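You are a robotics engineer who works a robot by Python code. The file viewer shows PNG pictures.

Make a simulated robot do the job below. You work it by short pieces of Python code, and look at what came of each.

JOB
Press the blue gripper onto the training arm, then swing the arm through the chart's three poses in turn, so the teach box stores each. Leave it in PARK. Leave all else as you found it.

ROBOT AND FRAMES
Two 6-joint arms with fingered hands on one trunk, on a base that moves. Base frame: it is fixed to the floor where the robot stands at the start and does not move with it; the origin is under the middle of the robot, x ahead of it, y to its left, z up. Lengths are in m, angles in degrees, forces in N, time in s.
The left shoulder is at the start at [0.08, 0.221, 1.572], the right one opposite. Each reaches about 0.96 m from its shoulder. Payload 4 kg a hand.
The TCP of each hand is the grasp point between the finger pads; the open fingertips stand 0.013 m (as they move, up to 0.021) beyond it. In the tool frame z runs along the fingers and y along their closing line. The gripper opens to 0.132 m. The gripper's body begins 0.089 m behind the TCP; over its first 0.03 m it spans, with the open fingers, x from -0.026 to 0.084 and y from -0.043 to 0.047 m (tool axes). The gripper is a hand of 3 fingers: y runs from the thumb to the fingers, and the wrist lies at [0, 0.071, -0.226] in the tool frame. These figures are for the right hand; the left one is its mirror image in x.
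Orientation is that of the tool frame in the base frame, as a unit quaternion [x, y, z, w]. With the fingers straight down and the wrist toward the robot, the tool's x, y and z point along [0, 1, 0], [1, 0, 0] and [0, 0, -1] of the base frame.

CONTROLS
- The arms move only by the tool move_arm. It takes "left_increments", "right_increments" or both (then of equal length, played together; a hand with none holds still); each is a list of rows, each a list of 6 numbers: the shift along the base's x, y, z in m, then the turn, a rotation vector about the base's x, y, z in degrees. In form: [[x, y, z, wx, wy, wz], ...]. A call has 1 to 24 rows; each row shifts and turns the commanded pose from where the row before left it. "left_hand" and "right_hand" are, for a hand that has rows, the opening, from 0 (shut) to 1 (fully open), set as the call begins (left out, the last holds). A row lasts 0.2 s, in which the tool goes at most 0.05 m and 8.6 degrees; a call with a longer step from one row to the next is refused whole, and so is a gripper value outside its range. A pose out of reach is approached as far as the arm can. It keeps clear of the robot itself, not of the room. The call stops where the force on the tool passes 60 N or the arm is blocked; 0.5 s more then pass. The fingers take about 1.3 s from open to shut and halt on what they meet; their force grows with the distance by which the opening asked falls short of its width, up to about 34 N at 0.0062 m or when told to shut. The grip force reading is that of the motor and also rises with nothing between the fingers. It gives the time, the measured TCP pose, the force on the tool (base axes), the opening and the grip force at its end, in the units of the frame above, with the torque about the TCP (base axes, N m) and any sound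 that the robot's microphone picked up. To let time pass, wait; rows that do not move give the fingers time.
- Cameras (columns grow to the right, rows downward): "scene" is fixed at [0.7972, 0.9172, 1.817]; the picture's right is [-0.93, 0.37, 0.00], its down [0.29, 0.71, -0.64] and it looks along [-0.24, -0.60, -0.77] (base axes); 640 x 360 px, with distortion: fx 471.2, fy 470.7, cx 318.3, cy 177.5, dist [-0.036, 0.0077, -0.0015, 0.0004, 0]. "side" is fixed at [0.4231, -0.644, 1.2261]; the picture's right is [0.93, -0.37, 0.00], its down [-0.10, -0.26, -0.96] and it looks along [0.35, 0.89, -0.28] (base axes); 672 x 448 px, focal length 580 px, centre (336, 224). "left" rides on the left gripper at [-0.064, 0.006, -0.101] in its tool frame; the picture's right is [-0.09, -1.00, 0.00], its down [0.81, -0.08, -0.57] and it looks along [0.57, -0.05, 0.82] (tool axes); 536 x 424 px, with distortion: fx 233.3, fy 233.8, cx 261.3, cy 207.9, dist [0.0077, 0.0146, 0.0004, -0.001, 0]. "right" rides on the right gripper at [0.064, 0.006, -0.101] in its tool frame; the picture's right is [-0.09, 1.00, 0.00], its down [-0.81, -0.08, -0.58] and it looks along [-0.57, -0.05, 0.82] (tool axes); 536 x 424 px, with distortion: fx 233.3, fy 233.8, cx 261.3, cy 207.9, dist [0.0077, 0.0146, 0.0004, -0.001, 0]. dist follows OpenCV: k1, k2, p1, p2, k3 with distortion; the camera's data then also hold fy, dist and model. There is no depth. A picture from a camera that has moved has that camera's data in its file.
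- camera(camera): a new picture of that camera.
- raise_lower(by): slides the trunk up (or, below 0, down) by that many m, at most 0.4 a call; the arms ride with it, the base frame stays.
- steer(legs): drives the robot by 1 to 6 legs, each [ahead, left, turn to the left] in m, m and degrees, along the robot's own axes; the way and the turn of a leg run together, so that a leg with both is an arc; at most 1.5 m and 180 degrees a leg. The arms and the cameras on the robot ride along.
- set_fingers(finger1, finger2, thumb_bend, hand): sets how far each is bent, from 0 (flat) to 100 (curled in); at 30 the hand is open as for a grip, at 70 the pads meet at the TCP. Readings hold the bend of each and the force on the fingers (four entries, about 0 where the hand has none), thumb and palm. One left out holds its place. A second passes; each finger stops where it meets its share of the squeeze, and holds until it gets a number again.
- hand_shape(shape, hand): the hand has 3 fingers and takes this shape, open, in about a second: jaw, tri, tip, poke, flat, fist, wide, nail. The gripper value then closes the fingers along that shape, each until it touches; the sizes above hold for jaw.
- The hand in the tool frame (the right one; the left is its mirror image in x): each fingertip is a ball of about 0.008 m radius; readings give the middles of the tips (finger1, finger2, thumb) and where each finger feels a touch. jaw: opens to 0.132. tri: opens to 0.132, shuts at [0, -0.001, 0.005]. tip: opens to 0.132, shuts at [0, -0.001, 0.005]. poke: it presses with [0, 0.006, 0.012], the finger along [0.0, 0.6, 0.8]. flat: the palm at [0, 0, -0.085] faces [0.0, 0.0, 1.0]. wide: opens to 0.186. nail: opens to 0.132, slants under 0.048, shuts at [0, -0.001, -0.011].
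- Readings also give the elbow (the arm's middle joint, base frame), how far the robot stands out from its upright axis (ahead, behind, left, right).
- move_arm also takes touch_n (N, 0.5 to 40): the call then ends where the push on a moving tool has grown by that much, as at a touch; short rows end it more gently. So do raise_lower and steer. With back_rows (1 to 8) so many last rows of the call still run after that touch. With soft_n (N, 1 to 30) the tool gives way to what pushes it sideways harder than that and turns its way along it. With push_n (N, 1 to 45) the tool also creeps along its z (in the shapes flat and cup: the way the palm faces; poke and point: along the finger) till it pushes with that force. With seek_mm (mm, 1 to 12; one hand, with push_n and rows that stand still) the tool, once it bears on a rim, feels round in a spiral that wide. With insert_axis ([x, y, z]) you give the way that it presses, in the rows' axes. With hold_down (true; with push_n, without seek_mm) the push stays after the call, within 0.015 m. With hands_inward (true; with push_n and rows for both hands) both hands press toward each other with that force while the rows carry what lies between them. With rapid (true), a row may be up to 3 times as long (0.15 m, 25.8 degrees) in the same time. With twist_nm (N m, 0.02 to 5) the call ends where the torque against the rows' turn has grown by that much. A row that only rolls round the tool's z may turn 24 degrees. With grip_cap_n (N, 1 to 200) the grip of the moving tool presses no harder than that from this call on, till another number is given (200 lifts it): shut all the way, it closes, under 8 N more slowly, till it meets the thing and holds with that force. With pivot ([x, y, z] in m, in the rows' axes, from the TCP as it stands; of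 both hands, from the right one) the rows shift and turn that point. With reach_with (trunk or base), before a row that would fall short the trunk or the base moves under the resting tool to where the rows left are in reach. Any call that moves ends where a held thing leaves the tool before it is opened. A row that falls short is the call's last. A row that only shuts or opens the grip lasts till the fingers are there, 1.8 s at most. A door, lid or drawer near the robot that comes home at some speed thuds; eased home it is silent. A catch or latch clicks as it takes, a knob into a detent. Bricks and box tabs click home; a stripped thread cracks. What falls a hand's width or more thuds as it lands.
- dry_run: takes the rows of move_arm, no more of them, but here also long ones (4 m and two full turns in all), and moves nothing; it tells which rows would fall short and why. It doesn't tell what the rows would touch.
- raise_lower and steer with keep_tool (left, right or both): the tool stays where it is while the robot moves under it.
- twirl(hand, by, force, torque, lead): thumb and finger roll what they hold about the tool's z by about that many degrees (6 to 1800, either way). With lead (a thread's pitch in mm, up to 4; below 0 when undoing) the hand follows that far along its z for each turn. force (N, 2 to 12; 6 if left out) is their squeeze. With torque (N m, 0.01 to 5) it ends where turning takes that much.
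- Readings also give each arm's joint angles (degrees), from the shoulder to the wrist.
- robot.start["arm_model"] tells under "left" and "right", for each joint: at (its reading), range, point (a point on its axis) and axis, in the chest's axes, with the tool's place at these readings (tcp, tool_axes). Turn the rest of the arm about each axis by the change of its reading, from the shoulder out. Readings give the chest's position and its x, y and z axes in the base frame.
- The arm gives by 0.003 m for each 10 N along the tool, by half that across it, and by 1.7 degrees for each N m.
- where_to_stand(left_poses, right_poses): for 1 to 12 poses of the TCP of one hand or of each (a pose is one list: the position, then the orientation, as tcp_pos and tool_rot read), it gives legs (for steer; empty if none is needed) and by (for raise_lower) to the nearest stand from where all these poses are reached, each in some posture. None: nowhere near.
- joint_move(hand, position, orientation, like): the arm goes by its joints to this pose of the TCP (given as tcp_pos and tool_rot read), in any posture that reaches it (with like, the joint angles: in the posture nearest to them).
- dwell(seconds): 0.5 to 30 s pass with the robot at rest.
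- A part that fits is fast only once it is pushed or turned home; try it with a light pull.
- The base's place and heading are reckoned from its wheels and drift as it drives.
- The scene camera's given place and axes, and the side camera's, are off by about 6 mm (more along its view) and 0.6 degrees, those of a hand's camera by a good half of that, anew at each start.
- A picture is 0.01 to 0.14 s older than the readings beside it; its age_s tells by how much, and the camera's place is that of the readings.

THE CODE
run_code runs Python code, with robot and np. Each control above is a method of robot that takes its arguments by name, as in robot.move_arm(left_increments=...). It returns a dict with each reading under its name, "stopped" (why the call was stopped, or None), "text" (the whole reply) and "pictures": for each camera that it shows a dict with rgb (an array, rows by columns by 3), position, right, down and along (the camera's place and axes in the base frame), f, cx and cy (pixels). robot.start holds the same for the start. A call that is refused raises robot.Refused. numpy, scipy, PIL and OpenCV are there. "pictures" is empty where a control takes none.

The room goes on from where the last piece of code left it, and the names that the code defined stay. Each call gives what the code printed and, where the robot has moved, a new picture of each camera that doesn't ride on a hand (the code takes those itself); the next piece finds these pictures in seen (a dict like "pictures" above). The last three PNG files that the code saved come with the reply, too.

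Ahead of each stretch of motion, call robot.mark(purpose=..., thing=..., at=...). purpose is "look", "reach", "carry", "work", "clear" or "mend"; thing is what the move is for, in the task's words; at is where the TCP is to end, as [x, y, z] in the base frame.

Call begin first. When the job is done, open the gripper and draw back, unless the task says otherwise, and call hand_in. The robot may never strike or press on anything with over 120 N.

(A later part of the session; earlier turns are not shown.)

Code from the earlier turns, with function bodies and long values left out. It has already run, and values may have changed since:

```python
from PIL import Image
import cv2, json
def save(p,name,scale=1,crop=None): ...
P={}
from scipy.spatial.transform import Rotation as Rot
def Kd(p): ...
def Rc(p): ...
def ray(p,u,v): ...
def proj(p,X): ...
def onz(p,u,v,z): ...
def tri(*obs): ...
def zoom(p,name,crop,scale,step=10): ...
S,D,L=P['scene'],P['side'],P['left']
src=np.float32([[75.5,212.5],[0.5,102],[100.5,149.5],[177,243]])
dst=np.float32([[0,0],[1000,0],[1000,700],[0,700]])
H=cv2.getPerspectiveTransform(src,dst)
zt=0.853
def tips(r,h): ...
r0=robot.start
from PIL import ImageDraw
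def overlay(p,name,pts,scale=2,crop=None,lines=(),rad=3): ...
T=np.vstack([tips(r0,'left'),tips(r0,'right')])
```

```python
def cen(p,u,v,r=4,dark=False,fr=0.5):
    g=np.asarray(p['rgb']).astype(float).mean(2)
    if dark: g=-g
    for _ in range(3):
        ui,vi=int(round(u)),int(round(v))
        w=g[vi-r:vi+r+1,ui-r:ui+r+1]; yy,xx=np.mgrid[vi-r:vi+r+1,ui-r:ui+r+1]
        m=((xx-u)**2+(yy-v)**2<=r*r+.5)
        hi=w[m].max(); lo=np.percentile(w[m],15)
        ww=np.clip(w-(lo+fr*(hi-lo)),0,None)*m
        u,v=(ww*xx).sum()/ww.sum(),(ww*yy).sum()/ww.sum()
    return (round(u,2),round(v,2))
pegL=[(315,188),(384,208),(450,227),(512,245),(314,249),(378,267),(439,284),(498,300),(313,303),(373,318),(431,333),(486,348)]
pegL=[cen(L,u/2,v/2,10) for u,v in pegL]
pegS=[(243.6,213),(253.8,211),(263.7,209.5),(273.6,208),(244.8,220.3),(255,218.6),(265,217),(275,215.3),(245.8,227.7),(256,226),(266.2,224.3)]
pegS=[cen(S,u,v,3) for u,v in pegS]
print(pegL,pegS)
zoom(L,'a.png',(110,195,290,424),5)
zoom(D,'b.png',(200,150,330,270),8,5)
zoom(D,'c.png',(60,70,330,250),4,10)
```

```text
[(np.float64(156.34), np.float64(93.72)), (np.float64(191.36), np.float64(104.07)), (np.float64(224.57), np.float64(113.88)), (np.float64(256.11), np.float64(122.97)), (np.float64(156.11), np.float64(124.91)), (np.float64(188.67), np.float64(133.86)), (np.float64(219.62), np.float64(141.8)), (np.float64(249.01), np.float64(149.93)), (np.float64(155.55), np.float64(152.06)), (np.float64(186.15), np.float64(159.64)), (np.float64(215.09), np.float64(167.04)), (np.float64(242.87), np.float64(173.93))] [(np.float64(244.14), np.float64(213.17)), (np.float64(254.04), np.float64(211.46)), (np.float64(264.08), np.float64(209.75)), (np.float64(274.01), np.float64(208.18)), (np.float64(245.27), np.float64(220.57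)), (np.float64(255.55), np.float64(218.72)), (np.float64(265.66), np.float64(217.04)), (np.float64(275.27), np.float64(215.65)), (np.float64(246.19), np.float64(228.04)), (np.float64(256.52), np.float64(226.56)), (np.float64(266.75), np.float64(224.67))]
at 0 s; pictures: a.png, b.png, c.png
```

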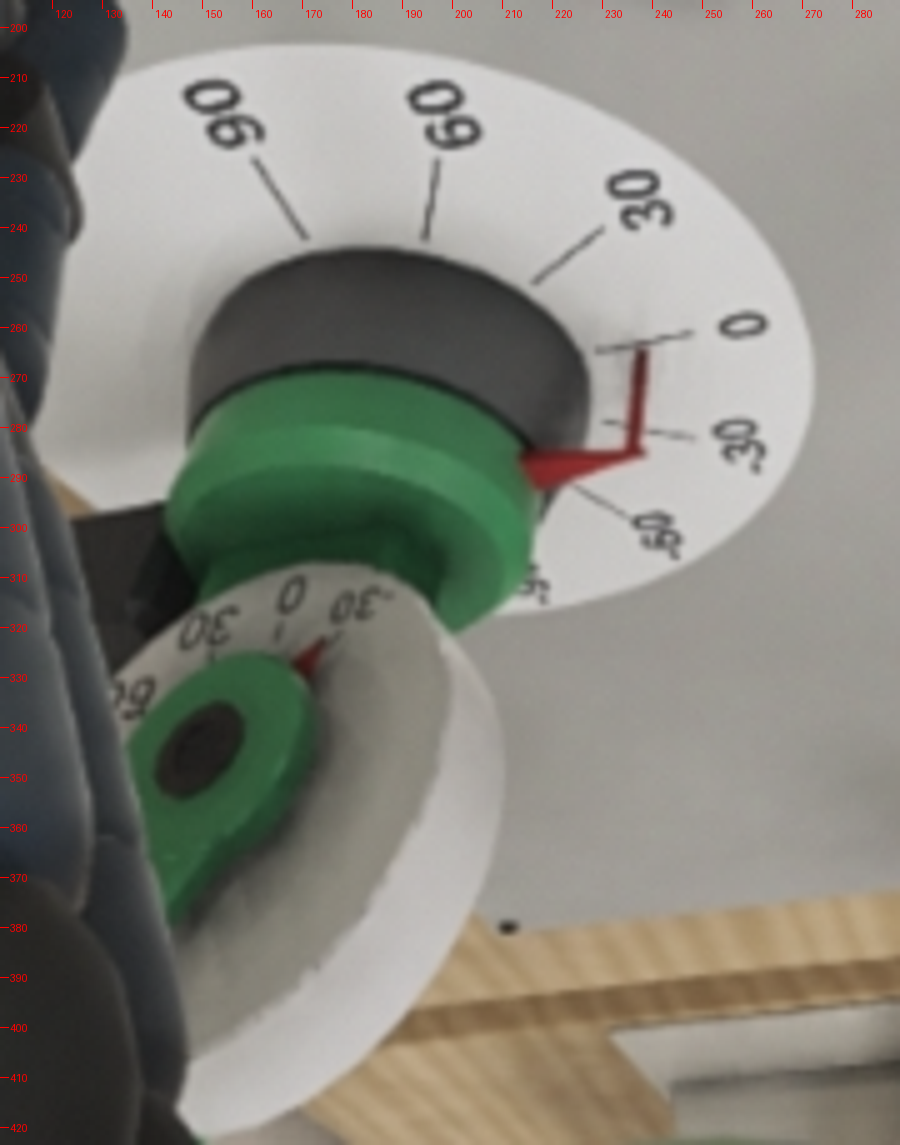

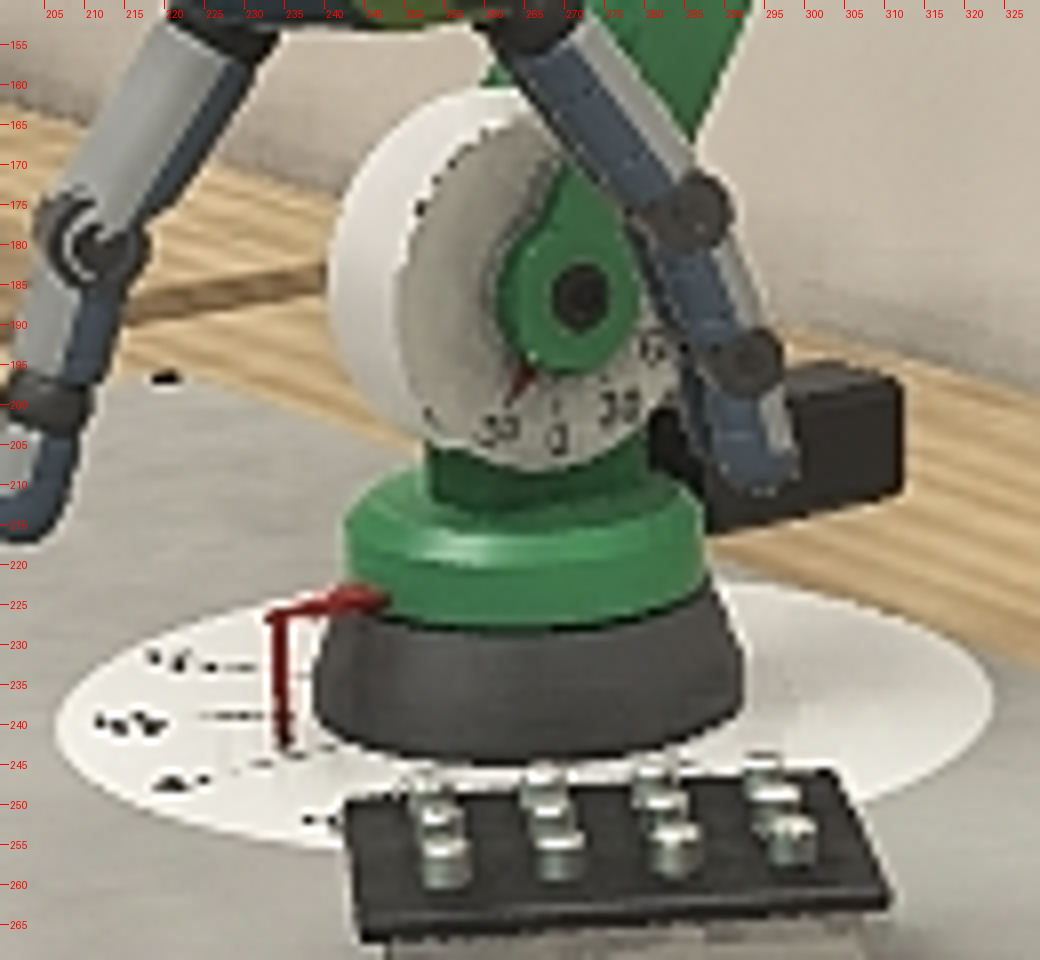

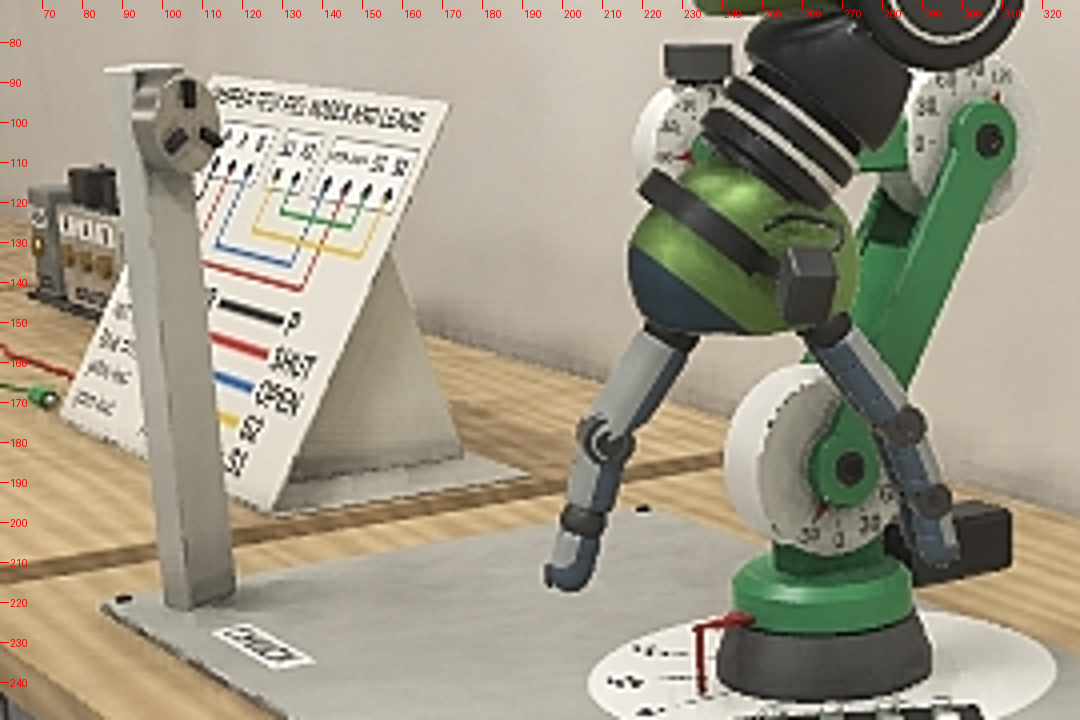

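```python
from scipy.optimize import least_squares
def corr(p,d):
    q=dict(p); R=Rc(p)
    U,_,Vt=np.linalg.svd(R); R=U@Vt
    q['position']=np.asarray(p['position'])+R.T@d[:3]
    R2=Rot.from_rotvec(d[3:6]).as_matrix()@R
    q['right'],q['down'],q['along']=R2
    return q
ez=np.array([0,0,1.])
def frames(m,q):
    th=np.radians(180+m['psi']+q[0]); u=np.array([np.cos(th),np.sin(th),0]); t=np.cross(ez,u)
    sh=np.array([m['bx'],m['by'],m['zs']])
    a1,a2,a3=np.radians(np.cumsum(q[1:4]))
    dv=lambda a:u*np.sin(a)+ez*np.cos(a)
    el=sh+m['L1']*dv(a1); wr=el+m['L2']*dv(a2); d=dv(a3); n=np.cross(t,d)
    return dict(u=u,t=t,sh=sh,el=el,wr=wr,d=d,n=n,fl=wr+m['L3']*d,R=np.column_stack([n,t,d]))
q0=[0,-30,120,-90]
m0=dict(bx=.71,by=.475,zs=.975,psi=20.,L1=.17,L2=.14,L3=.05,w1=.028,w2=.024,z0=.857,ri=.055,ro=.075)
def tick(m,a,r):
    th=np.radians(180+m['psi']+a); return np.array([m['bx']+m[r]*np.cos(th),m['by']+m[r]*np.sin(th),m['z0']])
cams={'S':('S',S),'D':('D',D),'L':('L',L)}
OBS=[] # (view, pointfn or name, u, v, sigma)
def add(view,pt,u,v,s=0.7): OBS.append((view,pt,u,v,s))
F=lambda k,w=None,sg=0,q=q0:(lambda m:(lambda f:f[k]+(sg*m[w]*f['t'] if w else 0))(frames(m,q)))
add('S',F('el','w1',-1),231.8,286.7);add('S',F('sh','w1',-1),280.7,296.5);add('S',F('wr','w2',-1),298.2,230.5);add('S',F('fl'),291.4,207.9)
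add('D',F('sh','w1',1),271.9,186.5);add('D',F('el','w1',1),306.7,104.4);add('D',F('fl'),233.8,80.6);add('L',F('sh','w1',1),149.5,344.3)
TK=lambda a,r:(lambda m:tick(m,a,r))
for a,i,o in [(0,(296.7,294.3),(306.3,286.6)),(-30,(302.7,306.3),(316,303.5)),(-60,(301,319.7),(314.5,323.8)),(-90,(293,331.3),(302,341))]:
    add('S',TK(a,'ri'),*i);add('S',TK(a,'ro'),*o)
for a,o,i in [(90,(160,225.8),(170.8,242.5)),(60,(197.2,226.2),(194.5,242.6)),(30,(230.3,240.3),(215.8,251.3)),(0,(248.2,261),(228.4,264.8)),(-30,(248.5,281.8),(230,278.6))]:
    add('L',TK(a,'ri'),*i);add('L',TK(a,'ro'),*o)
free={}
def addf(name,*obs,s=0.7):
    for v,u_,v_ in obs: add(v,name,u_,v_,s)
    if name not in free: free[name]=tri(*[(cams[v][1],a,b) for v,a,b in obs])[0]
addf('NR',('S',*cen(S,281.8,187.7,3,True)),('D',*cen(D,238,305.8,4,True)))
addf('NL',('D',*cen(D,90.4,219.2,2,True)),('L',*cen(L,357.5,364.5,3,True)))
addf('FL',('D',220,196.5),('L',211.2,379.8))
addf('sNL',('S',273,180.5),('D',251.5,316));addf('sFR',('S',244.7,172),('D',305,326.5))
addf('ptr',('S',301.8,282.3),('D',233.2,226.3),('L',238,284.8),s=1)
pegD={0:(298.3,252.3),1:(283.8,253.3),2:(269.3,254.3),3:(255,255.3)}
for i in range(11):
    ob=[('L',*pegL[i]),('S',*pegS[i])]+([('D',*pegD[i])] if i in pegD else [])
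    addf('peg%d'%i,*ob)
C=lambda X:(lambda m:X)
TL,TR=tips(r0,'left'),tips(r0,'right')
nl=0 if TL[0,1]>TL[1,1] else 1; nr=0 if TR[0,1]>TR[1,1] else 1
add('S',C(TR[2]),242.7,58.9,1.2);add('S',C(TR[nr]),192.9,72.3,1.2);add('S',C(TL[2]),307.1,183.7,1.2);add('S',C(TL[nl]),245.5,206.7,1.2)
add('D',C(TL[2]),201.2,212.8,1.2);add('D',C(TL[1-nl]),294.5,206.8,1.2);add('D',C(TR[2]),309.5,360.2,2.5);add('D',C(TR[1-nr]),477.2,336.2,2.5)
add('L',C(TL[2]),398.5,205.5,3);add('L',C(TL[1-nl]),108,160,3);add('L',C(TL[nl]),122,201.5,3)
extra=[]
def solve():
    mk=list(m0); fk=list(free); ck=['S','D','L']
    x0=np.r_[[m0[k] for k in mk],np.zeros(18),np.concatenate([free[k] for k in fk])]
    def un(x):
        m=dict(zip(mk,x[:len(mk)])); c={k:x[len(mk)+6*i:len(mk)+6*i+6] for i,k in enumerate(ck)}
        f={k:x[len(mk)+18+3*i:len(mk)+21+3*i] for i,k in enumerate(fk)}; return m,c,f
    def res(x):
        m,c,f=un(x); cc={v:corr(p,c[k]) for v,(k,p) in cams.items()}
        out=[]
        for v,pt,a,b,s in OBS:
            X=f[pt] if isinstance(pt,str) else pt(m)
            out+=list((proj(cc[v],X)[0]-[a,b])/s)
        for k in ck:
            sp,sa=(.002,.0035) if k=='L' else (.005,.008)
            out+=list(c[k][:3]/sp)+list(c[k][3:]/sa)
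        for k in ['NR','NL','FL']: out.append((f[k][2]-m['z0']-.0005)/.0007)
        for e in extra: out+=list(np.atleast_1d(e(m,c,f)))
        return np.array(out)
    s=least_squares(res,x0,loss='soft_l1',x_scale='jac')
    m,c,f=un(s.x); sd=np.sqrt(np.diag(np.linalg.pinv(s.jac.T@s.jac)))
    print({k:(round(m[k],4),round(sd[i],4)) for i,k in enumerate(mk)}); print(c)
    r=res(s.x)[:2*len(OBS)].reshape(-1,2); print('rms',np.sqrt((r**2).mean()),[(i,OBS[i][0],r[i].round(1)) for i in np.where(np.abs(r).max(1)>1.8)[0]])
    return m,c,f
M,CC,FP=solve()
print({k:v for k,v in FP.items() if 'peg' not in k or k=='peg0'}); print(frames(M,q0))
```

```text
{'bx': (np.float64(0.7118), np.float64(0.001)), 'by': (np.float64(0.4783), np.float64(0.0014)), 'zs': (np.float64(0.9722), np.float64(0.0012)), 'psi': (np.float64(19.6065), np.float64(0.3456)), 'L1': (np.float64(0.1796), np.float64(0.0016)), 'L2': (np.float64(0.1504), np.float64(0.0013)), 'L3': (np.float64(0.0498), np.float64(0.0016)), 'w1': (np.float64(0.0276), np.float64(0.0009)), 'w2': (np.float64(0.0157), np.float64(0.0017)), 'z0': (np.float64(0.8606), np.float64(0.0013)), 'ri': (np.float64(0.0593), np.float64(0.0006)), 'ro': (np.float64(0.0883), np.float64(0.0006))}
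{'S': array([ 0.    ,  0.0002,  0.0006, -0.0101, -0.0079, -0.001 ]), 'D': array([ 0.0007, -0.0004,  0.002 ,  0.0008,  0.0004,  0.0037]), 'L': array([ 0.0002, -0.0005,  0.    , -0.001 , -0.0009,  0.001 ])}
rms 0.21201786831964686 []
{'NR': array([0.584 , 0.1585, 0.861 ]), 'NL': array([0.3719, 0.7503, 0.8611]), 'FL': array([0.6899, 0.8634, 0.8611]), 'sNL': array([0.596 , 0.1237, 0.8577]), 'sFR': array([0.6583, 0.0653, 0.8567]), 'ptr': array([0.64  , 0.453 , 0.8975]), 'peg0': array([0.7039, 0.2346, 0.9064])}
{'u': array([-0.942 , -0.3356,  0.    ]), 't': array([ 0.3356, -0.942 ,  0.    ]), 'sh': array([0.7118, 0.4783, 0.9722]), 'el': array([0.7964, 0.5084, 1.1277]), 'wr': array([0.6547, 0.4579, 1.1277]), 'd': array([0., 0., 1.]), 'n': array([-0.942 , -0.3356,  0.    ]), 'fl': array([0.6547, 0.4579, 1.1775]), 'R': array([[-0.942 ,  0.3356,  0.    ],
       [-0.3356, -0.942 ,  0.    ],
       [ 0.    ,  0.    ,  1.    ]])}
at 0 s; pictures: none, as the robot has not moved
```

```python
Sc,Dc,Lc=corr(S,CC['S']),corr(D,CC['D']),corr(L,CC['L'])
hc=(FP['sNL']+FP['sFR'])/2; print('holder',hc)
def boxres(x):
    yaw,a,b,z1,z2,off=x
    ex=np.array([np.cos(yaw),np.sin(yaw),0]);ey=np.cross(ez,ex); c=np.array([hc[0]+off,hc[1],0])
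    pts=[c-a*ex+b*ey+z2*ez,c-a*ex-b*ey+z2*ez,c+a*ex-b*ey+z2*ez,c-a*ex+b*ey+z1*ez,c-a*ex-b*ey+z1*ez,c+a*ex-b*ey+z1*ez]
    return (proj(Dc,pts)-np.array([(262.2,288.1),(278.9,296.1),(292.9,291.6),(262.5,303),(279.5,312),(293.2,307)])).ravel()
s=least_squares(boxres,[.35,.012,.02,.88,.9,0]); print(np.degrees(s.x[0]),s.x[1:],s.fun)
def atvert(p,u,v,xy):
    o,r=ray(p,u,v); k=((np.asarray(xy[:2])-o[:2])@r[:2])/(r[:2]@r[:2]); return o+k*r
print('jaw top',atvert(Dc,277.3,273.5,hc))
print('chuck',tri((Sc,486,305),(Dc,105,101)), 'post top',tri((Sc,506,293),(Dc,95,86.5)))
for q in [(60,30,90,60),(-60,30,60,0),(-30,0,90,90)]:
    f=frames(M,q); print(q,f['wr'],f['fl'],f['fl']+.06*f['d'])
AM=r0['arm_model']
def fk(h,j,full=False):
    a=AM[h]; R=np.eye(3); p=np.zeros(3); pts=[];axs=[]
    for i in range(7):
        ax=np.array(a['axis'][i]); pt=np.array(a['point'][i])
        pts.append(R@pt+p); axs.append(R@ax)
        if i==2: continue
        Ri=Rot.from_rotvec(ax/np.linalg.norm(ax)*np.radians(j[i]-a['at'][i])).as_matrix()
        p=p+R@(pt-Ri@pt); R=R@Ri
    X=R@np.array(a['tcp'])+p; Rt=R@np.array(a['tool_axes']).T
    return (X,Rt,np.array(pts),np.array(axs)) if full else (X,Rt)
print(fk('left',AM['left']['at'],True))
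```

```text
holder [0.6271 0.0945 0.8572]
20.951615925517913 [0.0122 0.0198 0.8823 0.9057 0.0005] [-0.1107 -0.1533  0.0964  0.1569 -0.0012 -0.007   0.12    0.1289 -0.0934
 -0.0997 -0.0109 -0.0273]
jaw top [0.6281 0.0942 0.9303]
chuck (array([0.4281, 0.7167, 1.1278]), [0.002, 0.002]) post top (array([0.4088, 0.7217, 1.1597]), [0.0051, 0.0051])
(60, 30, 90, 60) [0.6721 0.2619 1.0525] [0.6721 0.2619 1.0028] [0.6721 0.2619 0.9428]
(-60, 30, 60, 0) [0.5289 0.6339 1.1277] [0.491  0.6661 1.1277] [0.4453 0.705  1.1277]
(-30, 0, 90, 90) [0.5639 0.5054 1.1518] [0.5639 0.5054 1.102 ] [0.5639 0.5054 1.042 ]
(array([ 0.6207,  0.2632, -0.5809]), array([[-0.0002,  1.    ,  0.0062],
       [ 1.    ,  0.0002, -0.0001],
       [-0.0001,  0.0062, -1.    ]]), array([[ 0.0735,  0.2208,  0.104 ],
       [ 0.0739,  0.2208,  0.0004],
       [ 0.1545,  0.2263, -0.0779],
       [ 0.3687,  0.2411, -0.2335],
       [ 0.4652,  0.2477, -0.2973],
       [ 0.69  ,  0.2632, -0.3548],
       [ 0.6453,  0.2632, -0.4087]]), array([[-0.0039,  0.    ,  1.    ],
       [ 0.0688, -0.9976,  0.0002],
       [ 0.    ,  0.    ,  0.    ],
       [ 0.0688, -0.9976,  0.0002],
       [-0.9667, -0.0667,  0.2471],
       [ 0.0568, -0.9973, -0.0468],
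       [ 0.638 ,  0.0002,  0.77  ]]))
at 0 s; pictures: none, as the robot has not moved
```

```python
chest=np.array(r0['chest position']); CA=np.array(r0['chest axes']).T
Xc,Rt=fk('left',AM['left']['at']); OFF={'left':np.array(r0['left_tcp_pos'])-(chest+CA@Xc)}
Xc,Rt=fk('right',AM['right']['at']); OFF['right']=np.array(r0['right_tcp_pos'])-(chest+CA@Xc); print(OFF)
idx=[0,1,3,4,5,6]
def ik(h,X,R,j0,shift=np.zeros(3),lim=False):
    j=np.array(j0,float); Xl=CA.T@(X-chest-OFF[h]-shift); Rl=CA.T@R
    for it in range(60):
        x,r,pts,axs=fk(h,j,True)
        e=np.r_[Xl-x,0.3*Rot.from_matrix(Rl@r.T).as_rotvec()]
        if np.linalg.norm(e)<2e-4: break
        J=np.array([np.r_[np.cross(axs[i],x-pts[i]),0.3*axs[i]] for i in idx]).T
        dq=J.T@np.linalg.solve(J@J.T+1e-5*np.eye(6),e); n=np.abs(dq).max()
        if n>.3: dq*=.3/n
        j[idx]+=np.degrees(dq)
    return j,np.linalg.norm(e)
def margin(h,j):
    rg=np.array(AM[h]['range']); return np.min(np.minimum(j-rg[:,0],rg[:,1]-j)[idx])
GD=0.067
def gpose(q,gam,gd=GD,m=None):
    f=frames(m or M,q); g=np.radians(gam)
    z=np.cos(g)*f['n']-np.sin(g)*f['d']; y=f['t']
    return f['wr']+gd*f['d'],np.column_stack([np.cross(y,z),y,z])
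def interp(A,B,n):
    rv=Rot.from_matrix(B[1]@A[1].T).as_rotvec()
    return [(A[0]+(B[0]-A[0])*s,Rot.from_rotvec(rv*s).as_matrix()@A[1]) for s in np.linspace(0,1,n+1)[1:]]
def follow(h,path,j,shift=np.zeros(3),pr=3):
    mm=999;step=0
    for i,(X,R) in enumerate(path):
        j2,e=ik(h,X,R,j,shift); step=max(step,np.abs(j2-j).max()); j=j2; mm=min(mm,margin(h,j))
        if pr and (i%pr==pr-1 or i==len(path)-1): print('  ',X.round(3),j.round(0),round(e,4))
    if pr: print(' margin',round(mm,1),'step',round(step,1))
    return j,mm
def cur(r,h): return np.array(r[h+'_tcp_pos']),Rot.from_quat(r[h+'_tool_rot']).as_matrix()
PICK,LOAD,PARK=map(np.array,[(60,30,90,60),(-60,30,60,0),(-30,0,90,90)]); q0=np.array(q0)
lin=lambda a,b,n:[np.array(a)+(np.array(b)-np.array(a))*s for s in np.linspace(0,1,n+1)[1:]]
A=cur(r0,'left'); G=gpose(q0,90); Hh=(np.array([.6276,.0944,.897]),G[1])
j,_=follow('left',interp(A,Hh,6),np.array(AM['left']['at']))
j,_=follow('left',interp(Hh,G,6),j)
q1=np.array([0,-30,120,0])
j,_=follow('left',[gpose(q,90) for q in lin(q0,q1,9)],j)
j1=j
for gam in (-20,0):
    print('gam',gam)
    j,_=follow('left',[gpose(q1,g) for g in np.linspace(90,gam,12)[1:]],j1,pr=4)
    for a,b in [(q1,PICK),(PICK,LOAD),(LOAD,PARK)]:
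        j,_=follow('left',[gpose(q,gam) for q in lin(a,b,12)],j,pr=4)
```

```text
{'left': array([ 0.006 ,  0.001 , -0.0032]), 'right': array([ 0.0051,  0.0018, -0.0024])}
   [0.628 0.179 0.941] [  -8.   45.    0.   23.  -17. -105.  -26.] 0.0085
   [0.628 0.094 0.897] [-19.  42.   0.  23. -29. -92. -45.] 0.0271
 margin 5.1 step 7.6
   [0.641 0.276 1.046] [  -1.   33.    0.   63.  -39. -108.  -78.] 0.0
   [0.655 0.458 1.195] [  16.   44.    0.   69.  -43. -109. -102.] 0.0001
 margin 5.2 step 18.8
   [0.623 0.447 1.186] [ 15.  20.   0. 103. -42. -95. -89.] 0.0001
   [0.6   0.438 1.161] [ 13.  -1.   0. 111. -52. -65. -57.] 0.0002
   [0.592 0.435 1.128] [ 13.  -8.   0.  93. -94. -47.   6.] 0.0
 margin 8.5 step 24.9
gam -20
   [0.592 0.435 1.128] [ 14.   1.   0. 109. -48. -71. -65.] 0.0002
   [0.592 0.435 1.128] [  15.   24.    0.   91.  -42. -104.  -97.] 0.0
   [0.592 0.435 1.128] [  16.   43.    0.   56.  -43. -115. -107.] 0.0001
 margin 0.5 step 22.4
   [0.577 0.367 1.089] [   7.   22.    0.   87.  -44. -118.  -72.] 0.0
   [0.608 0.301 1.04 ] [  -9.   22.    0.   71.  -51. -117.  -20.] 0.0001
   [0.672 0.262 0.986] [ -16.   38.    0.   29.  -45. -124.   34.] 0.1062
 margin -9.3 step 28.2
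   [0.508 0.31  1.018] [  -9.   -3.    0.   99.  -54. -103.  -36.] 0.0
   [0.416 0.48  1.068] [  33.   -3.    0.  116.  -28.  -82. -124.] 0.0
   [0.478 0.677 1.128] [  41.   27.    0.   84.  -22.  -73. -179.] 0.0
 margin -7.4 step 30.5
   [0.479 0.615 1.107] [  47.   18.    0.   96.   -0.  -73. -164.] 0.0
   [0.51  0.553 1.091] [  50.    6.    0.  101.   18.  -56. -148.] 0.0
   [0.564 0.505 1.085] [  44.   -3.    0.   94.   38.  -21. -142.] 0.0001
 margin -4.2 step 10.0
gam 0
   [0.592 0.435 1.128] [ 13.  -2.   0. 108. -52. -64. -56.] 0.0001
   [0.592 0.435 1.128] [ 15.  15.   0. 101. -42. -94. -88.] 0.0
   [0.592 0.435 1.128] [  16.   30.    0.   82.  -43. -109. -101.] 0.0
 margin 6.0 step 18.4
   [0.577 0.367 1.089] [   2.   12.    0.   97.  -51. -107.  -58.] 0.0
   [0.608 0.301 1.04 ] [ -14.   20.    0.   63.  -62. -113.   -2.] 0.0002
   [0.672 0.262 0.986] [ -18.   46.    0.    4.  -40. -129.   64.] 0.2004
 margin -14.4 step 34.4
   [0.508 0.31  1.018] [-16.  70.   0. -69. -80. -68.  69.] 0.0
   [0.416 0.48  1.068] [  41.   88.    0.  -97. -164.  -56.   45.] 0.0
   [0.478 0.677 1.128] [  49.   98.    0.  -63. -177.   -5.   -3.] 0.0001
 margin -99.5 step 37.0
   [0.479 0.615 1.107] [  56.   94.    0.  -71. -224.  -30.   63.] 0.0
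   [0.51  0.553 1.091] [  57.   81.    0.  -71. -216.  -59.   76.] 0.0
   [0.564 0.505 1.085] [  46.   62.    0.  -55. -197.  -83.   92.] 0.0
 margin -74.5 step 41.0
at 0 s; pictures: none, as the robot has not moved
```

```python
import time
# closed-form IK (spherical wrist)
a=AM['left']; 
def setup(h):
    a=AM[h]; at=np.array(a['at']); z=np.zeros(7)
    X,Rt,pts,axs=fk(h,z,True); return X,Rt,pts,axs
Z={h:setup(h) for h in AM}
for h in Z: print(h,*Z[h],sep='\n')
```

```text
left
[ 0.1685  0.2209 -0.9346]
[[ 0.0002  0.7636  0.6457]
 [ 1.     -0.0002 -0.    ]
 [ 0.0001  0.6457 -0.7636]]
[[ 0.0735  0.2208  0.104 ]
 [ 0.0739  0.2208  0.0004]
 [ 0.0744  0.2208 -0.1121]
 [ 0.1133  0.2208 -0.3744]
 [ 0.0758  0.2208 -0.484 ]
 [ 0.0767  0.2208 -0.7166]
 [ 0.077   0.2209 -0.7866]]
[[-0.0039  0.      1.    ]
 [-0.0001 -1.     -0.0001]
 [ 0.      0.      0.    ]
 [-0.0001 -1.     -0.0001]
 [-0.0039 -0.0001  1.    ]
 [-0.0001 -1.     -0.0001]
 [-0.0038 -0.0001  1.    ]]
right
[ 0.1684 -0.2209 -0.9346]
[[ 0.0003  0.7636  0.6457]
 [ 1.     -0.0002 -0.0002]
 [ 0.      0.6457 -0.7636]]
[[ 0.0735 -0.2209  0.104 ]
 [ 0.0739 -0.2209  0.0004]
 [ 0.0744 -0.2209 -0.1121]
 [ 0.1134 -0.2208 -0.3745]
 [ 0.0757 -0.2208 -0.484 ]
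 [ 0.0767 -0.2209 -0.7166]
 [ 0.077  -0.2209 -0.7865]]
[[ 0.0039  0.     -1.    ]
 [-0.0001 -1.     -0.    ]
 [ 0.      0.      0.    ]
 [-0.0001 -1.     -0.    ]
 [ 0.0038  0.0001 -1.    ]
 [-0.0001 -1.     -0.0001]
 [ 0.0038  0.     -1.    ]]
at 0 s; pictures: none, as the robot has not moved
```

```python
X0,R0,p0,_=Z['left']; U_,_,V_=np.linalg.svd(R0); R0=U_@V_
Wt=R0.T@(p0[5]-X0); print(Wt)
SH=chest+CA@p0[1]+OFF['left']; print(SH)
ua=(p0[3]-p0[1])[[0,2]]; fa=(p0[5]-p0[3])[[0,2]]; La,Lb=np.linalg.norm(ua),np.linalg.norm(fa)
aa,ab=np.arctan2(ua[0],-ua[1]),np.arctan2(fa[0],-fa[1])
def ikc(Xs,Rs,shift=np.zeros(3),head=0.,flip=False):
    Xs=np.asarray(Xs);Rs=np.asarray(Rs)
    W=Xs+Rs@Wt-SH-shift; j1=np.arctan2(W[:,1],W[:,0]); r=np.hypot(W[:,0],W[:,1]); d=np.linalg.norm(W,axis=1)
    c=(d*d-La*La-Lb*Lb)/(2*La*Lb); e=np.arccos(np.clip(c,-1,1))
    up=np.arctan2(r,-W[:,2])-np.arctan2(Lb*np.sin(e),La+Lb*np.cos(e))
    j2=up-aa; j4=e+aa-ab; j4=np.where(c>1,-(c-1)*5,j4)
    Ra=Rot.from_euler('ZY',np.c_[j1,-(j2+j4)]).as_matrix()
    Rw=np.transpose(Ra,(0,2,1))@Rs@R0.T
    b=np.arccos(np.clip(Rw[:,2,2],-1,1)); j5=np.arctan2(Rw[:,1,2],Rw[:,0,2]); j7=np.arctan2(Rw[:,2,1],-Rw[:,2,0]); j6=-b
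    if flip: j6=b; j5=(j5+2*np.pi)%(2*np.pi)-np.pi; j7=(j7+2*np.pi)%(2*np.pi)-np.pi
    return np.degrees(np.c_[j1-np.radians(head),j2,0*j1,j4,np.unwrap(j5),j6,np.unwrap(j7)])
RG=np.array(AM['left']['range'])
def marg(J):
    m=np.minimum(J-RG[:,0],RG[:,1]-J); m[:,3]=np.minimum(J[:,3]-20,147-J[:,3]); m[:,2]=np.abs(J[:,5])-10
    return m.min()
print(ikc([A[0]],[A[1]]))
def gp2(q,gam,sy=1,gd=GD):
    X,R=gpose(q,gam,gd)
    return X,R@np.diag([sy,sy,1])
def arr(path): return np.array([p[0] for p in path]),np.array([p[1] for p in path])
res=[]
for sy in (1,-1):
  for gam in (-45,-35,-25,-15,0):
    path=arr([gp2(q,gam,sy) for a,b in [(q1,PICK),(PICK,LOAD),(LOAD,PARK)] for q in lin(a,b,8)])
    best=[]
    for flip in (False,True):
      for dx in np.arange(-.1,.3,.05):
        for dy in np.arange(-.5,.6,.05):
          if dx*.942+dy*.336>.18: continue
          for dz in np.arange(-.5,.01,.05):
            best.append((round(marg(ikc(*path,np.array([dx,dy,dz]),flip=flip)),1),flip,round(dx,2),round(dy,2),round(dz,2)))
    best.sort(reverse=True); print(sy,gam,[tuple(map(float,b)) for b in best[:3]], 'no drive',[tuple(map(float,b)) for b in best if abs(b[2])<.01 and abs(b[3])<.01][:1])
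```

```text
[-0.      0.0707 -0.2257]
[0.0844 0.2211 1.5686]
[[   3.9663   45.8663    0.       28.9095   -2.7546 -114.9852   -4.2337]]
1 -45 [(-9.9, 0.0, 0.05, -0.1, -0.0), (-14.6, 0.0, 0.1, -0.2, -0.0), (-14.9, 0.0, 0.05, -0.15, -0.05)] no drive [(-22.0, 1.0, 0.0, -0.0, -0.1)]
1 -35 [(-15.4, 0.0, 0.1, -0.0, -0.0), (-15.4, 0.0, 0.0, -0.15, -0.1), (-15.9, 0.0, 0.0, -0.1, -0.1)] no drive [(-23.0, 1.0, 0.0, -0.0, -0.15)]
1 -25 [(-13.9, 0.0, -0.05, -0.2, -0.25), (-16.8, 0.0, -0.05, -0.15, -0.25), (-17.3, 0.0, -0.05, -0.1, -0.25)] no drive [(-22.1, 0.0, 0.0, -0.0, -0.2)]
1 -15 [(-15.3, 0.0, -0.05, -0.1, -0.3), (-15.8, 0.0, -0.05, -0.15, -0.3), (-15.8, 0.0, -0.05, -0.15, -0.45)] no drive [(-20.7, 0.0, 0.0, -0.0, -0.25)]
1 0 [(-11.9, 0.0, -0.05, -0.15, -0.35), (-11.9, 0.0, -0.05, -0.15, -0.4), (-12.2, 0.0, -0.05, -0.15, -0.45)] no drive [(-20.8, 0.0, 0.0, -0.0, -0.4)]
-1 -45 [(-30.8, 0.0, 0.0, 0.05, -0.0), (-31.0, 0.0, 0.2, -0.15, -0.0), (-32.9, 0.0, 0.15, -0.1, -0.0)] no drive [(-35.7, 0.0, 0.0, -0.0, -0.05)]
-1 -35 [(-30.0, 0.0, 0.2, -0.15, -0.0), (-31.6, 0.0, 0.05, -0.05, -0.0), (-31.7, 0.0, 0.05, -0.0, -0.0)] no drive [(-34.2, 0.0, 0.0, -0.0, -0.05)]
-1 -25 [(-28.9, 0.0, 0.1, -0.1, -0.0), (-29.9, 0.0, 0.2, -0.15, -0.0), (-30.0, 0.0, 0.05, -0.05, -0.0)] no drive [(-34.5, 0.0, 0.0, -0.0, -0.05)]
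-1 -15 [(-33.4, 0.0, 0.05, 0.35, -0.45), (-33.6, 0.0, 0.05, 0.35, -0.4), (-33.8, 0.0, 0.2, -0.1, -0.0)] no drive [(-34.8, 0.0, 0.0, -0.0, -0.05)]
-1 0 [(-31.4, 0.0, 0.05, 0.3, -0.45), (-33.8, 0.0, 0.05, 0.35, -0.35), (-33.8, 0.0, 0.05, 0.3, -0.4)] no drive [(-37.5, 0.0, 0.0, -0.0, -0.1)]
at 0 s; pictures: none, as the robot has not moved
```

```python
gams=[-60,-45,-30,-15,0,15]
for dx,dy in [(0,0),(.1,0),(.1,-.1),(.05,.1)]:
  for dz in (0,-.1,-.2,-.3,-.4):
    sh=np.array([dx,dy,dz]); s=f'{dx},{dy},{dz}: '
    for nm,q in [('PICK',PICK),('LOAD',LOAD),('PARK',PARK)]:
        s+=nm+str([int(marg(ikc(*arr([gp2(q,g,1)]),sh))) for g in gams])+' '
    s+='hold'+str([int(marg(ikc([Hh[0]],[gp2(q0,g)[1]],sh))) for g in (75,90,105,120)])
    s+='mount'+str([int(marg(ikc(*arr([gp2(q0,g)]),sh))) for g in (75,90,105,120)])
    print(s)
```

```text
0,0,0: PICK[-67, -98, -147, -210, -282, -360] LOAD[1, -3, -6, -7, -7, -7] PARK[45, 36, 20, 7, 10, 7] hold[-133, -61, 5, 18]mount[4, 5, 12, 21]
0,0,-0.1: PICK[-9, -4, -54, -105, -165, -229] LOAD[-2, -1, -1, -4, -7, -3] PARK[35, 32, 33, 19, 7, 11] hold[-44, 6, 9, 13]mount[-4, -2, 3, 11]
0,0,-0.2: PICK[-24, -21, -18, -22, -69, -121] LOAD[9, 8, 4, -1, -7, 0] PARK[21, 24, 23, 26, 16, 4] hold[-8, -7, -3, 3]mount[-10, -8, -3, 3]
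0,0,-0.3: PICK[-33, -28, -25, -22, -22, -34] LOAD[19, 16, 9, 1, -7, 2] PARK[7, 18, 17, 18, 21, 11] hold[-21, -18, -12, -5]mount[-13, -12, -8, -3]
0,0,-0.4: PICK[-38, -32, -27, -23, -20, -20] LOAD[20, 12, 5, 0, -7, 0] PARK[-3, 5, 16, 14, 15, 19] hold[-30, -26, -20, -12]mount[-10, -13, -11, -6]
0.1,0,0: PICK[-9, -6, -20, -84, -157, -235] LOAD[-6, -2, 0, 0, 0, -1] PARK[32, 33, 23, -2, 15, 26] hold[9, 10, 14, 18]mount[-5, 0, 7, 18]
0.1,0,-0.1: PICK[-23, -21, -19, -17, -39, -104] LOAD[7, 8, 6, 3, -1, -6] PARK[21, 20, 23, 23, 0, 11] hold[-8, -5, 0, 5]mount[-13, -9, -2, 6]
0.1,0,-0.2: PICK[-34, -30, -27, -25, -24, -26] LOAD[19, 17, 12, 5, -2, -4] PARK[14, 11, 12, 16, 23, 4] hold[-22, -17, -11, -4]mount[-18, -15, -10, -3]
0.1,0,-0.3: PICK[-40, -34, -29, -26, -24, -23] LOAD[22, 13, 5, 0, -4, 0] PARK[0, 7, 6, 7, 12, 18] hold[-33, -27, -21, -13]mount[-21, -19, -15, -10]
0.1,0,-0.4: PICK[-41, -33, -27, -22, -18, -16] LOAD[16, 5, -2, -8, -10, -7] PARK[-14, -4, 4, 3, 4, 8] hold[-40, -34, -27, -18]mount[-22, -21, -18, -15]
0.1,-0.1,0: PICK[-4, -1, 1, -54, -125, -204] LOAD[-7, 0, 4, 5, 5, 6] PARK[29, 24, 13, -6, 12, 28] hold[12, 14, 19, 25]mount[4, 8, 15, 26]
0.1,-0.1,-0.1: PICK[-17, -14, -11, -10, -9, -74] LOAD[7, 10, 9, 7, 3, 0] PARK[30, 31, 27, 17, 0, 5] hold[-5, 0, 6, 14]mount[-4, 0, 5, 14]
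0.1,-0.1,-0.2: PICK[-27, -22, -18, -15, -15, -16] LOAD[19, 17, 14, 8, 1, -4] PARK[22, 26, 27, 31, 24, 5] hold[-17, -12, -4, 3]mount[-9, -7, -3, 3]
0.1,-0.1,-0.3: PICK[-32, -26, -20, -16, -13, -13] LOAD[28, 23, 15, 9, 0, -7] PARK[7, 18, 21, 23, 27, 27] hold[-27, -22, -14, -5]mount[-13, -12, -9, -4]
0.1,-0.1,-0.4: PICK[-34, -26, -19, -13, -9, -6] LOAD[25, 15, 8, 4, 0, -5] PARK[-3, 5, 18, 19, 20, 24] hold[-34, -28, -21, -12]mount[-14, -14, -12, -9]
0.05,0.1,0: PICK[-29, -71, -128, -196, -271, -347] LOAD[-3, -4, -5, -5, -4, -3] PARK[30, 29, 18, 0, 5, -4] hold[-117, -55, 0, 11]mount[-10, -5, 1, 11]
0.05,0.1,-0.1: PICK[-19, -16, -35, -91, -153, -216] LOAD[1, 0, -1, -5, -5, 0] PARK[19, 16, 18, 15, 0, 3] hold[-28, 0, 2, 5]mount[-18, -13, -7, 1]
0.05,0.1,-0.2: PICK[-33, -30, -28, -24, -57, -107] LOAD[14, 11, 7, 0, -5, 3] PARK[11, 7, 7, 10, 11, -6] hold[-15, -14, -10, -5]mount[-23, -19, -13, -5]
0.05,0.1,-0.3: PICK[-42, -38, -35, -32, -32, -26] LOAD[15, 7, 0, -6, -8, -6] PARK[-3, 3, 0, 0, 5, 7] hold[-28, -25, -20, -14]mount[-25, -22, -17, -11]
0.05,0.1,-0.4: PICK[-47, -41, -36, -32, -29, -28] LOAD[11, 1, -7, -14, -17, -15] PARK[-16, -8, -1, -3, -2, 2] hold[-37, -33, -27, -19]mount[-26, -23, -19, -14]
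at 0 s; pictures: none, as the robot has not moved
```

```python
def marg2(J):
    m=np.minimum(J-RG[:,0],RG[:,1]-J); m[:,3]=np.minimum(J[:,3]-12,147-J[:,3]); m[:,2]=np.abs(J[:,5])-8
    return m.min()
def seg(a,b,n,pw):  # base runs evenly; planar joints run with an exponent
    a=np.array(a,float);b=np.array(b,float); out=[]
    for s in np.linspace(0,1,n+1):
        sp=s**pw if pw>=1 else 1-(1-s)**(1/pw)
        out.append(a+(b-a)*np.array([s,sp,sp,sp]))
    return out
q1=np.array([0,-30,120,10])
pre={}
for gam in (-45,-37,-30,-22,-15):
    pre[gam]=[[arr([gp2(q,gam) for q in seg(a,b,10,pw)]) for pw in (1/3,1/1.7,1,1.7,3)] for a,b in [(q1,PICK),(PICK,LOAD),(LOAD,PARK)]]
g1=arr([gp2(q,90) for q in [q0]+lin(q0,q1,8)]); gh=arr([Hh]+interp(Hh,(G[0]+.04*ez,G[1]),5))
out=[]
for dx in np.arange(0,.36,.04):
  for dy in np.arange(-.44,.05,.04):
    if dx*.942+dy*.336>.2: continue
    for dz in (0,-.05,-.1,-.2):
      sh=np.array([dx,dy,dz]); m1=min(marg2(ikc(*g1,sh)),marg2(ikc(*gh,sh)))
      if m1<0: continue
      for gam in pre:
        ms=[[marg2(ikc(*p,sh)) for p in ps] for ps in pre[gam]]
        out.append((round(min(m1,min(max(x) for x in ms)),1),round(dx,2),round(dy,2),dz,gam,round(m1),[round(max(x)) for x in ms],[int(np.argmax(x)) for x in ms]))
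out.sort(key=lambda o:-o[0])
for o in out[:20]: print([float(x) for x in o[:6]],o[6:])
```

```text
[-20.9, 0.08, -0.2, 0.0, -30.0, 3.0] ([10, -18, -21], [0, 2, 0])
[-21.2, 0.04, -0.28, -0.2, -30.0, 3.0] ([-19, -21, -21], [0, 0, 0])
[-22.1, 0.04, -0.24, -0.1, -15.0, 5.0] ([8, -22, -22], [0, 0, 0])
[-22.4, 0.08, -0.12, -0.05, -15.0, 2.0] ([0, -22, -22], [0, 0, 0])
[-22.4, 0.12, -0.08, 0.0, -22.0, 2.0] ([-2, -22, -19], [0, 1, 0])
[-23.0, 0.08, -0.16, -0.05, -15.0, 6.0] ([3, -23, -19], [0, 0, 0])
[-23.6, 0.08, -0.24, -0.05, -22.0, 2.0] ([8, -24, -18], [0, 0, 0])
[-23.6, 0.08, -0.2, -0.05, -22.0, 6.0] ([5, -24, -23], [0, 1, 0])
[-23.6, 0.12, -0.16, 0.0, -30.0, 2.0] ([3, -24, -22], [0, 0, 0])
[-23.9, 0.12, -0.12, 0.0, -22.0, 5.0] ([1, -24, -16], [0, 1, 0])
[-24.4, 0.08, -0.2, -0.05, -15.0, 6.0] ([6, -24, -15], [0, 0, 0])
[-24.5, 0.12, -0.12, 0.0, -15.0, 5.0] ([-21, -24, -8], [0, 0, 0])
[-25.0, 0.12, -0.12, 0.0, -30.0, 5.0] ([0, -23, -25], [0, 0, 0])
[-25.0, 0.12, -0.12, -0.05, -15.0, 0.0] ([-5, -25, -20], [0, 4, 0])
[-25.2, 0.08, -0.24, -0.05, -30.0, 2.0] ([7, -21, -25], [0, 1, 0])
[-25.3, 0.12, -0.16, 0.0, -22.0, 2.0] ([4, -25, -13], [0, 0, 0])
[-25.6, 0.08, -0.24, -0.05, -15.0, 2.0] ([8, -26, -9], [0, 3, 0])
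[-25.6, 0.08, -0.16, 0.0, -30.0, 8.0] ([8, -19, -26], [0, 3, 0])
[-25.7, 0.16, -0.08, 0.0, -30.0, 0.0] ([-7, -26, -23], [0, 4, 0])
[-26.0, 0.08, -0.2, -0.1, -15.0, 4.0] ([0, -25, -26], [0, 4, 0])
at 0 s; pictures: none, as the robot has not moved
```

```python
for sh,gam in [(np.array([.1,-.14,0]),-25),(np.array([0,0,-.1]),-35)]:
  print(sh,gam)
  for a,b in [(q1,PICK),(PICK,LOAD),(LOAD,PARK)]:
    qs=seg(a,b,8,1); J=ikc(*arr([gp2(q,gam) for q in qs]),sh)
    for q,j in zip(qs,J): print(q.round(),j.round())
```

```text
[ 0.1  -0.14  0.  ] -25
[  0. -30. 120.  10.] [  32.   33.    0.   73.  -44. -105. -120.]
[  8. -22. 116.  16.] [  32.   25.    0.   85.  -42. -106. -110.]
[ 15. -15. 112.  22.] [  29.   18.    0.   95.  -43. -106.  -97.]
[ 22.  -8. 109.  29.] [  25.   11.    0.  100.  -44. -105.  -82.]
[ 30.   0. 105.  35.] [  19.    7.    0.  100.  -48. -105.  -64.]
[ 38.   8. 101.  41.] [  11.    5.    0.   96.  -53. -106.  -44.]
[45. 15. 98. 48.] [   5.    8.    0.   85.  -56. -109.  -24.]
[52. 22. 94. 54.] [  -1.   15.   -0.   67.  -58. -112.   -4.]
[60. 30. 90. 60.] [  -4.   33.   -0.   28.  -54. -110.   25.]
[60. 30. 90. 60.] [  -4.   33.   -0.   28.  -54. -110.   25.]
[45. 30. 86. 52.] [  -2.    5.   -0.   79.  -60. -107.   -9.]
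[30. 30. 82. 45.] [  7. -10.   0. 103. -56. -95. -36.]
[15. 30. 79. 38.] [ 26. -16.   0. 115. -45. -80. -69.]
[ 0. 30. 75. 30.] [  45.  -12.    0.  118.  -30.  -73. -107.]
[-15.  30.  71.  22.] [  55.   -1.    0.  112.  -19.  -75. -139.]
[-30.  30.  68.  15.] [  59.   12.    0.  101.  -15.  -75. -161.]
[-45.  30.  64.   8.] [  59.   23.    0.   87.  -15.  -71. -179.]
[-60.  30.  60.   0.] [  56.   33.    0.   72.  -16.  -62. -194.]
[-60.  30.  60.   0.] [ 56.  33.   0.  72. -16. -62. 166.]
[-56.  26.  64.  11.] [ 59.  31.   0.  77.  -7. -66. 170.]
[-52.  22.  68.  22.] [ 62.  29.   0.  80.   1. -69. 174.]
[-49.  19.  71.  34.] [ 64.  26.   0.  84.   9. -69. 180.]
[-45.  15.  75.  45.] [ 66.  22.   0.  86.  18. -68. 185.]
[-41.  11.  79.  56.] [ 68.  18.   0.  88.  26. -64. 190.]
[-38.   8.  82.  68.] [ 69.  14.   0.  89.  34. -58. 193.]
[-34.   4.  86.  79.] [ 69.  10.   0.  88.  44. -50. 195.]
[-30.   0.  90.  90.] [ 67.   7.   0.  86.  56. -40. 192.]
[ 0.   0.  -0.1] -35
[  0. -30. 120.  10.] [  16.   49.    0.   58.  -48. -123. -118.]
[  8. -22. 116.  16.] [  15.   41.    0.   73.  -48. -127. -109.]
[ 15. -15. 112.  22.] [  12.   35.    0.   84.  -48. -130.  -98.]
[ 22.  -8. 109.  29.] [   8.   30.    0.   90.  -49. -130.  -83.]
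[ 30.   0. 105.  35.] [   3.   27.    0.   92.  -50. -130.  -67.]
[ 38.   8. 101.  41.] [  -3.   26.   -0.   87.  -51. -130.  -49.]
[45. 15. 98. 48.] [  -8.   28.   -0.   77.  -52. -129.  -30.]
[52. 22. 94. 54.] [ -12.   35.   -0.   57.  -50. -128.   -8.]
[60. 30. 90. 60.] [-14.  55.  -0. -20. -36. -92.  44.]
[60. 30. 90. 60.] [-14.  55.  -0. -20. -36. -92.  44.]
[45. 30. 86. 52.] [ -14.   25.   -0.   73.  -54. -127.  -18.]
[30. 30. 82. 45.] [ -10.   11.   -0.  100.  -55. -124.  -46.]
[15. 30. 79. 38.] [  -0.    4.   -0.  116.  -51. -118.  -74.]
[ 0. 30. 75. 30.] [  13.    3.    0.  123.  -45. -113. -103.]
[-15.  30.  71.  22.] [  25.    8.    0.  120.  -40. -108. -131.]
[-30.  30.  68.  15.] [  32.   16.    0.  112.  -37. -102. -154.]
[-45.  30.  64.   8.] [  35.   25.    0.  100.  -36.  -94. -172.]
[-60.  30.  60.   0.] [  36.   32.    0.   88.  -36.  -82. -187.]
[-60.  30.  60.   0.] [ 36.  32.   0.  88. -36. -82. 173.]
[-56.  26.  64.  11.] [ 37.  31.   0.  93. -28. -87. 179.]
[-52.  22.  68.  22.] [ 39.  29.   0.  98. -21. -89. 186.]
[-49.  19.  71.  34.] [ 41.  25.   0. 103. -13. -90. 194.]
[-45.  15.  75.  45.] [ 43.  22.   0. 107.  -7. -88. 203.]
[-41.  11.  79.  56.] [ 44.  17.   0. 111.  -1. -83. 212.]
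[-38.   8.  82.  68.] [ 44.  12.   0. 113.   3. -76. 221.]
[-34.   4.  86.  79.] [ 43.   7.   0. 115.   6. -65. 230.]
[-30.   0.  90.  90.] [ 41.   2.   0. 114.   6. -52. 239.]
at 0 s; pictures: none, as the robot has not moved
```

```python
def npose(q,dl,sy=-1,gd=GD,m=None):
    f=frames(m or M,q); g=np.radians(dl)
    z=np.cos(g)*f['t']-np.sin(g)*f['d']; y=sy*f['n']
    return f['wr']+gd*f['d'],np.column_stack([np.cross(y,z),y,z])
def nlin(a,b,n): return [npose(v[:4],v[4]) for v in lin(a,b,n)]
def show(parts,sh,flip=False,every=2):
    path=[p for _,ps in parts for p in ps]; J=ikc(*arr(path),sh,flip=flip); k=0
    for nm,ps in parts:
        print(nm)
        for i in range(len(ps)):
            if i%every==every-1 or i==len(ps)-1: print('   ',ps[i][0].round(3),J[k+i].round())
        k+=len(ps)
qa=[0,-30,120,0]
for sy in (1,-1):
  hold=(Hh[0],gp2(q0,100,sy)[1]); mount=gp2(q0,100,sy)
  parts=[('to holder',interp(A,hold,4)),('to flange',interp(hold,mount,4)),('swing',[gp2(q,100,sy) for q in lin(q0,qa,6)]),
   ('roll',interp(gp2(qa,100,sy),npose(qa,90),6))]
  if sy==1: parts+=[('base',nlin(qa+[90],[60,-30,120,0,0],6)),('pick',nlin([60,-30,120,0,0],list(PICK)+[0],8)),('unpick',nlin(list(PICK)+[0],[60,30,60,0,0],8)),
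   ('load',nlin([60,30,60,0,0],list(LOAD)+[170],10)),('park',nlin(list(LOAD)+[170],list(PARK)+[170],8))]
  show(parts,np.array([0,0,-.05]))
```

```text
to holder
    [0.628 0.179 0.941] [  -9.   37.   -0.   46.  -22. -116.  -28.]
    [0.628 0.094 0.897] [-21.  34.  -0.  43. -36. -99. -44.]
to flange
    [0.641 0.276 1.046] [  -3.   27.   -0.   80.  -43. -110.  -78.]
    [0.655 0.458 1.195] [  16.   40.    0.   83.  -44. -110. -103.]
swing
    [0.623 0.447 1.186] [ 15.  17.   0. 111. -43. -92. -86.]
    [0.6   0.438 1.161] [ 13.  -3.   0. 116. -56. -60. -51.]
    [0.592 0.435 1.128] [  13.   -8.    0.   95. -103.  -48.   17.]
roll
    [0.592 0.435 1.128] [ 13.  -9.   0. 104. -66. -47.   8.]
    [0.592 0.435 1.128] [ 18.  -9.   0. 111. -29. -50.  -1.]
    [0.592 0.435 1.128] [ 25.  -8.   0. 114.   5. -56.  -6.]
base
    [0.614 0.397 1.128] [ 24.  -6.   0. 112.  13. -57. -17.]
    [0.647 0.368 1.128] [ 24.  -2.   0. 107.  21. -60. -27.]
    [0.689 0.353 1.128] [ 24.   6.   0.  98.  29. -63. -38.]
pick
    [0.682 0.316 1.1  ] [ 16.   1.   0.  99.  10. -47. -41.]
    [0.677 0.289 1.065] [  9.  -2.   0.  94. -20. -31. -30.]
    [0.674 0.271 1.026] [  4.  -2.   0.  83. -75. -24.   7.]
    [0.672 0.262 0.986] [   2.    1.    0.   67. -125.  -35.   40.]
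unpick
    [0.666 0.228 1.008] [ -3.  -3.  -0.  81. -82. -30.  17.]
    [0.661 0.201 1.041] [ -5.  -5.  -0.  93. -42. -35.  -4.]
    [0.658 0.182 1.082] [ -4.  -6.  -0. 103. -13. -45. -12.]
    [0.656 0.176 1.128] [ -1.  -4.  -0. 110.   9. -56. -11.]
load
    [0.538 0.225 1.128] [  1. -24.   0. 126.   2. -53.  -2.]
    [0.45  0.317 1.128] [ 22. -36.   0. 133.  13. -49. -17.]
    [0.407 0.438 1.128] [ 52. -32.   0. 131.  29. -58. -39.]
    [0.417 0.565 1.128] [ 60. -17.   0. 121.  26. -61. -33.]
    [0.478 0.677 1.128] [ 55.   0.   0. 105.  14. -57. -18.]
park
    [0.476 0.631 1.112] [ 50.  -7.   0. 107.  22. -46.   1.]
    [0.491 0.583 1.098] [ 39. -11.   0. 103.  23. -26.  24.]
    [0.522 0.54  1.088] [ 24.  -9.   0.  94. -69.  -8. 136.]
    [0.564 0.505 1.085] [  12.    1.    0.   78. -123.  -32.  207.]
to holder
    [0.628 0.179 0.941] [   2.   30.    0.   58.   34. -107.   56.]
    [0.628 0.094 0.897] [ -9.  17.  -0.  70.  35. -63. 105.]
to flange
    [0.641 0.276 1.046] [ 12.  22.   0.  89.  39. -93. 102.]
    [0.655 0.458 1.195] [  30.   42.    0.   81.   46. -113.   98.]
swing
    [0.623 0.447 1.186] [ 33.  19.   0. 109.  48. -96.  81.]
    [0.6   0.438 1.161] [ 36.  -1.   0. 114.  62. -68.  45.]
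    [0.592 0.435 1.128] [ 37.  -6.   0.  93. 101. -59. -14.]
roll
    [0.592 0.435 1.128] [ 37.  -7.   0. 102.  70. -57. -13.]
    [0.592 0.435 1.128] [ 33.  -8.   0. 110.  38. -56. -10.]
    [0.592 0.435 1.128] [ 25.  -8.   0. 114.   5. -56.  -6.]
at 0 s; pictures: none, as the robot has not moved
```

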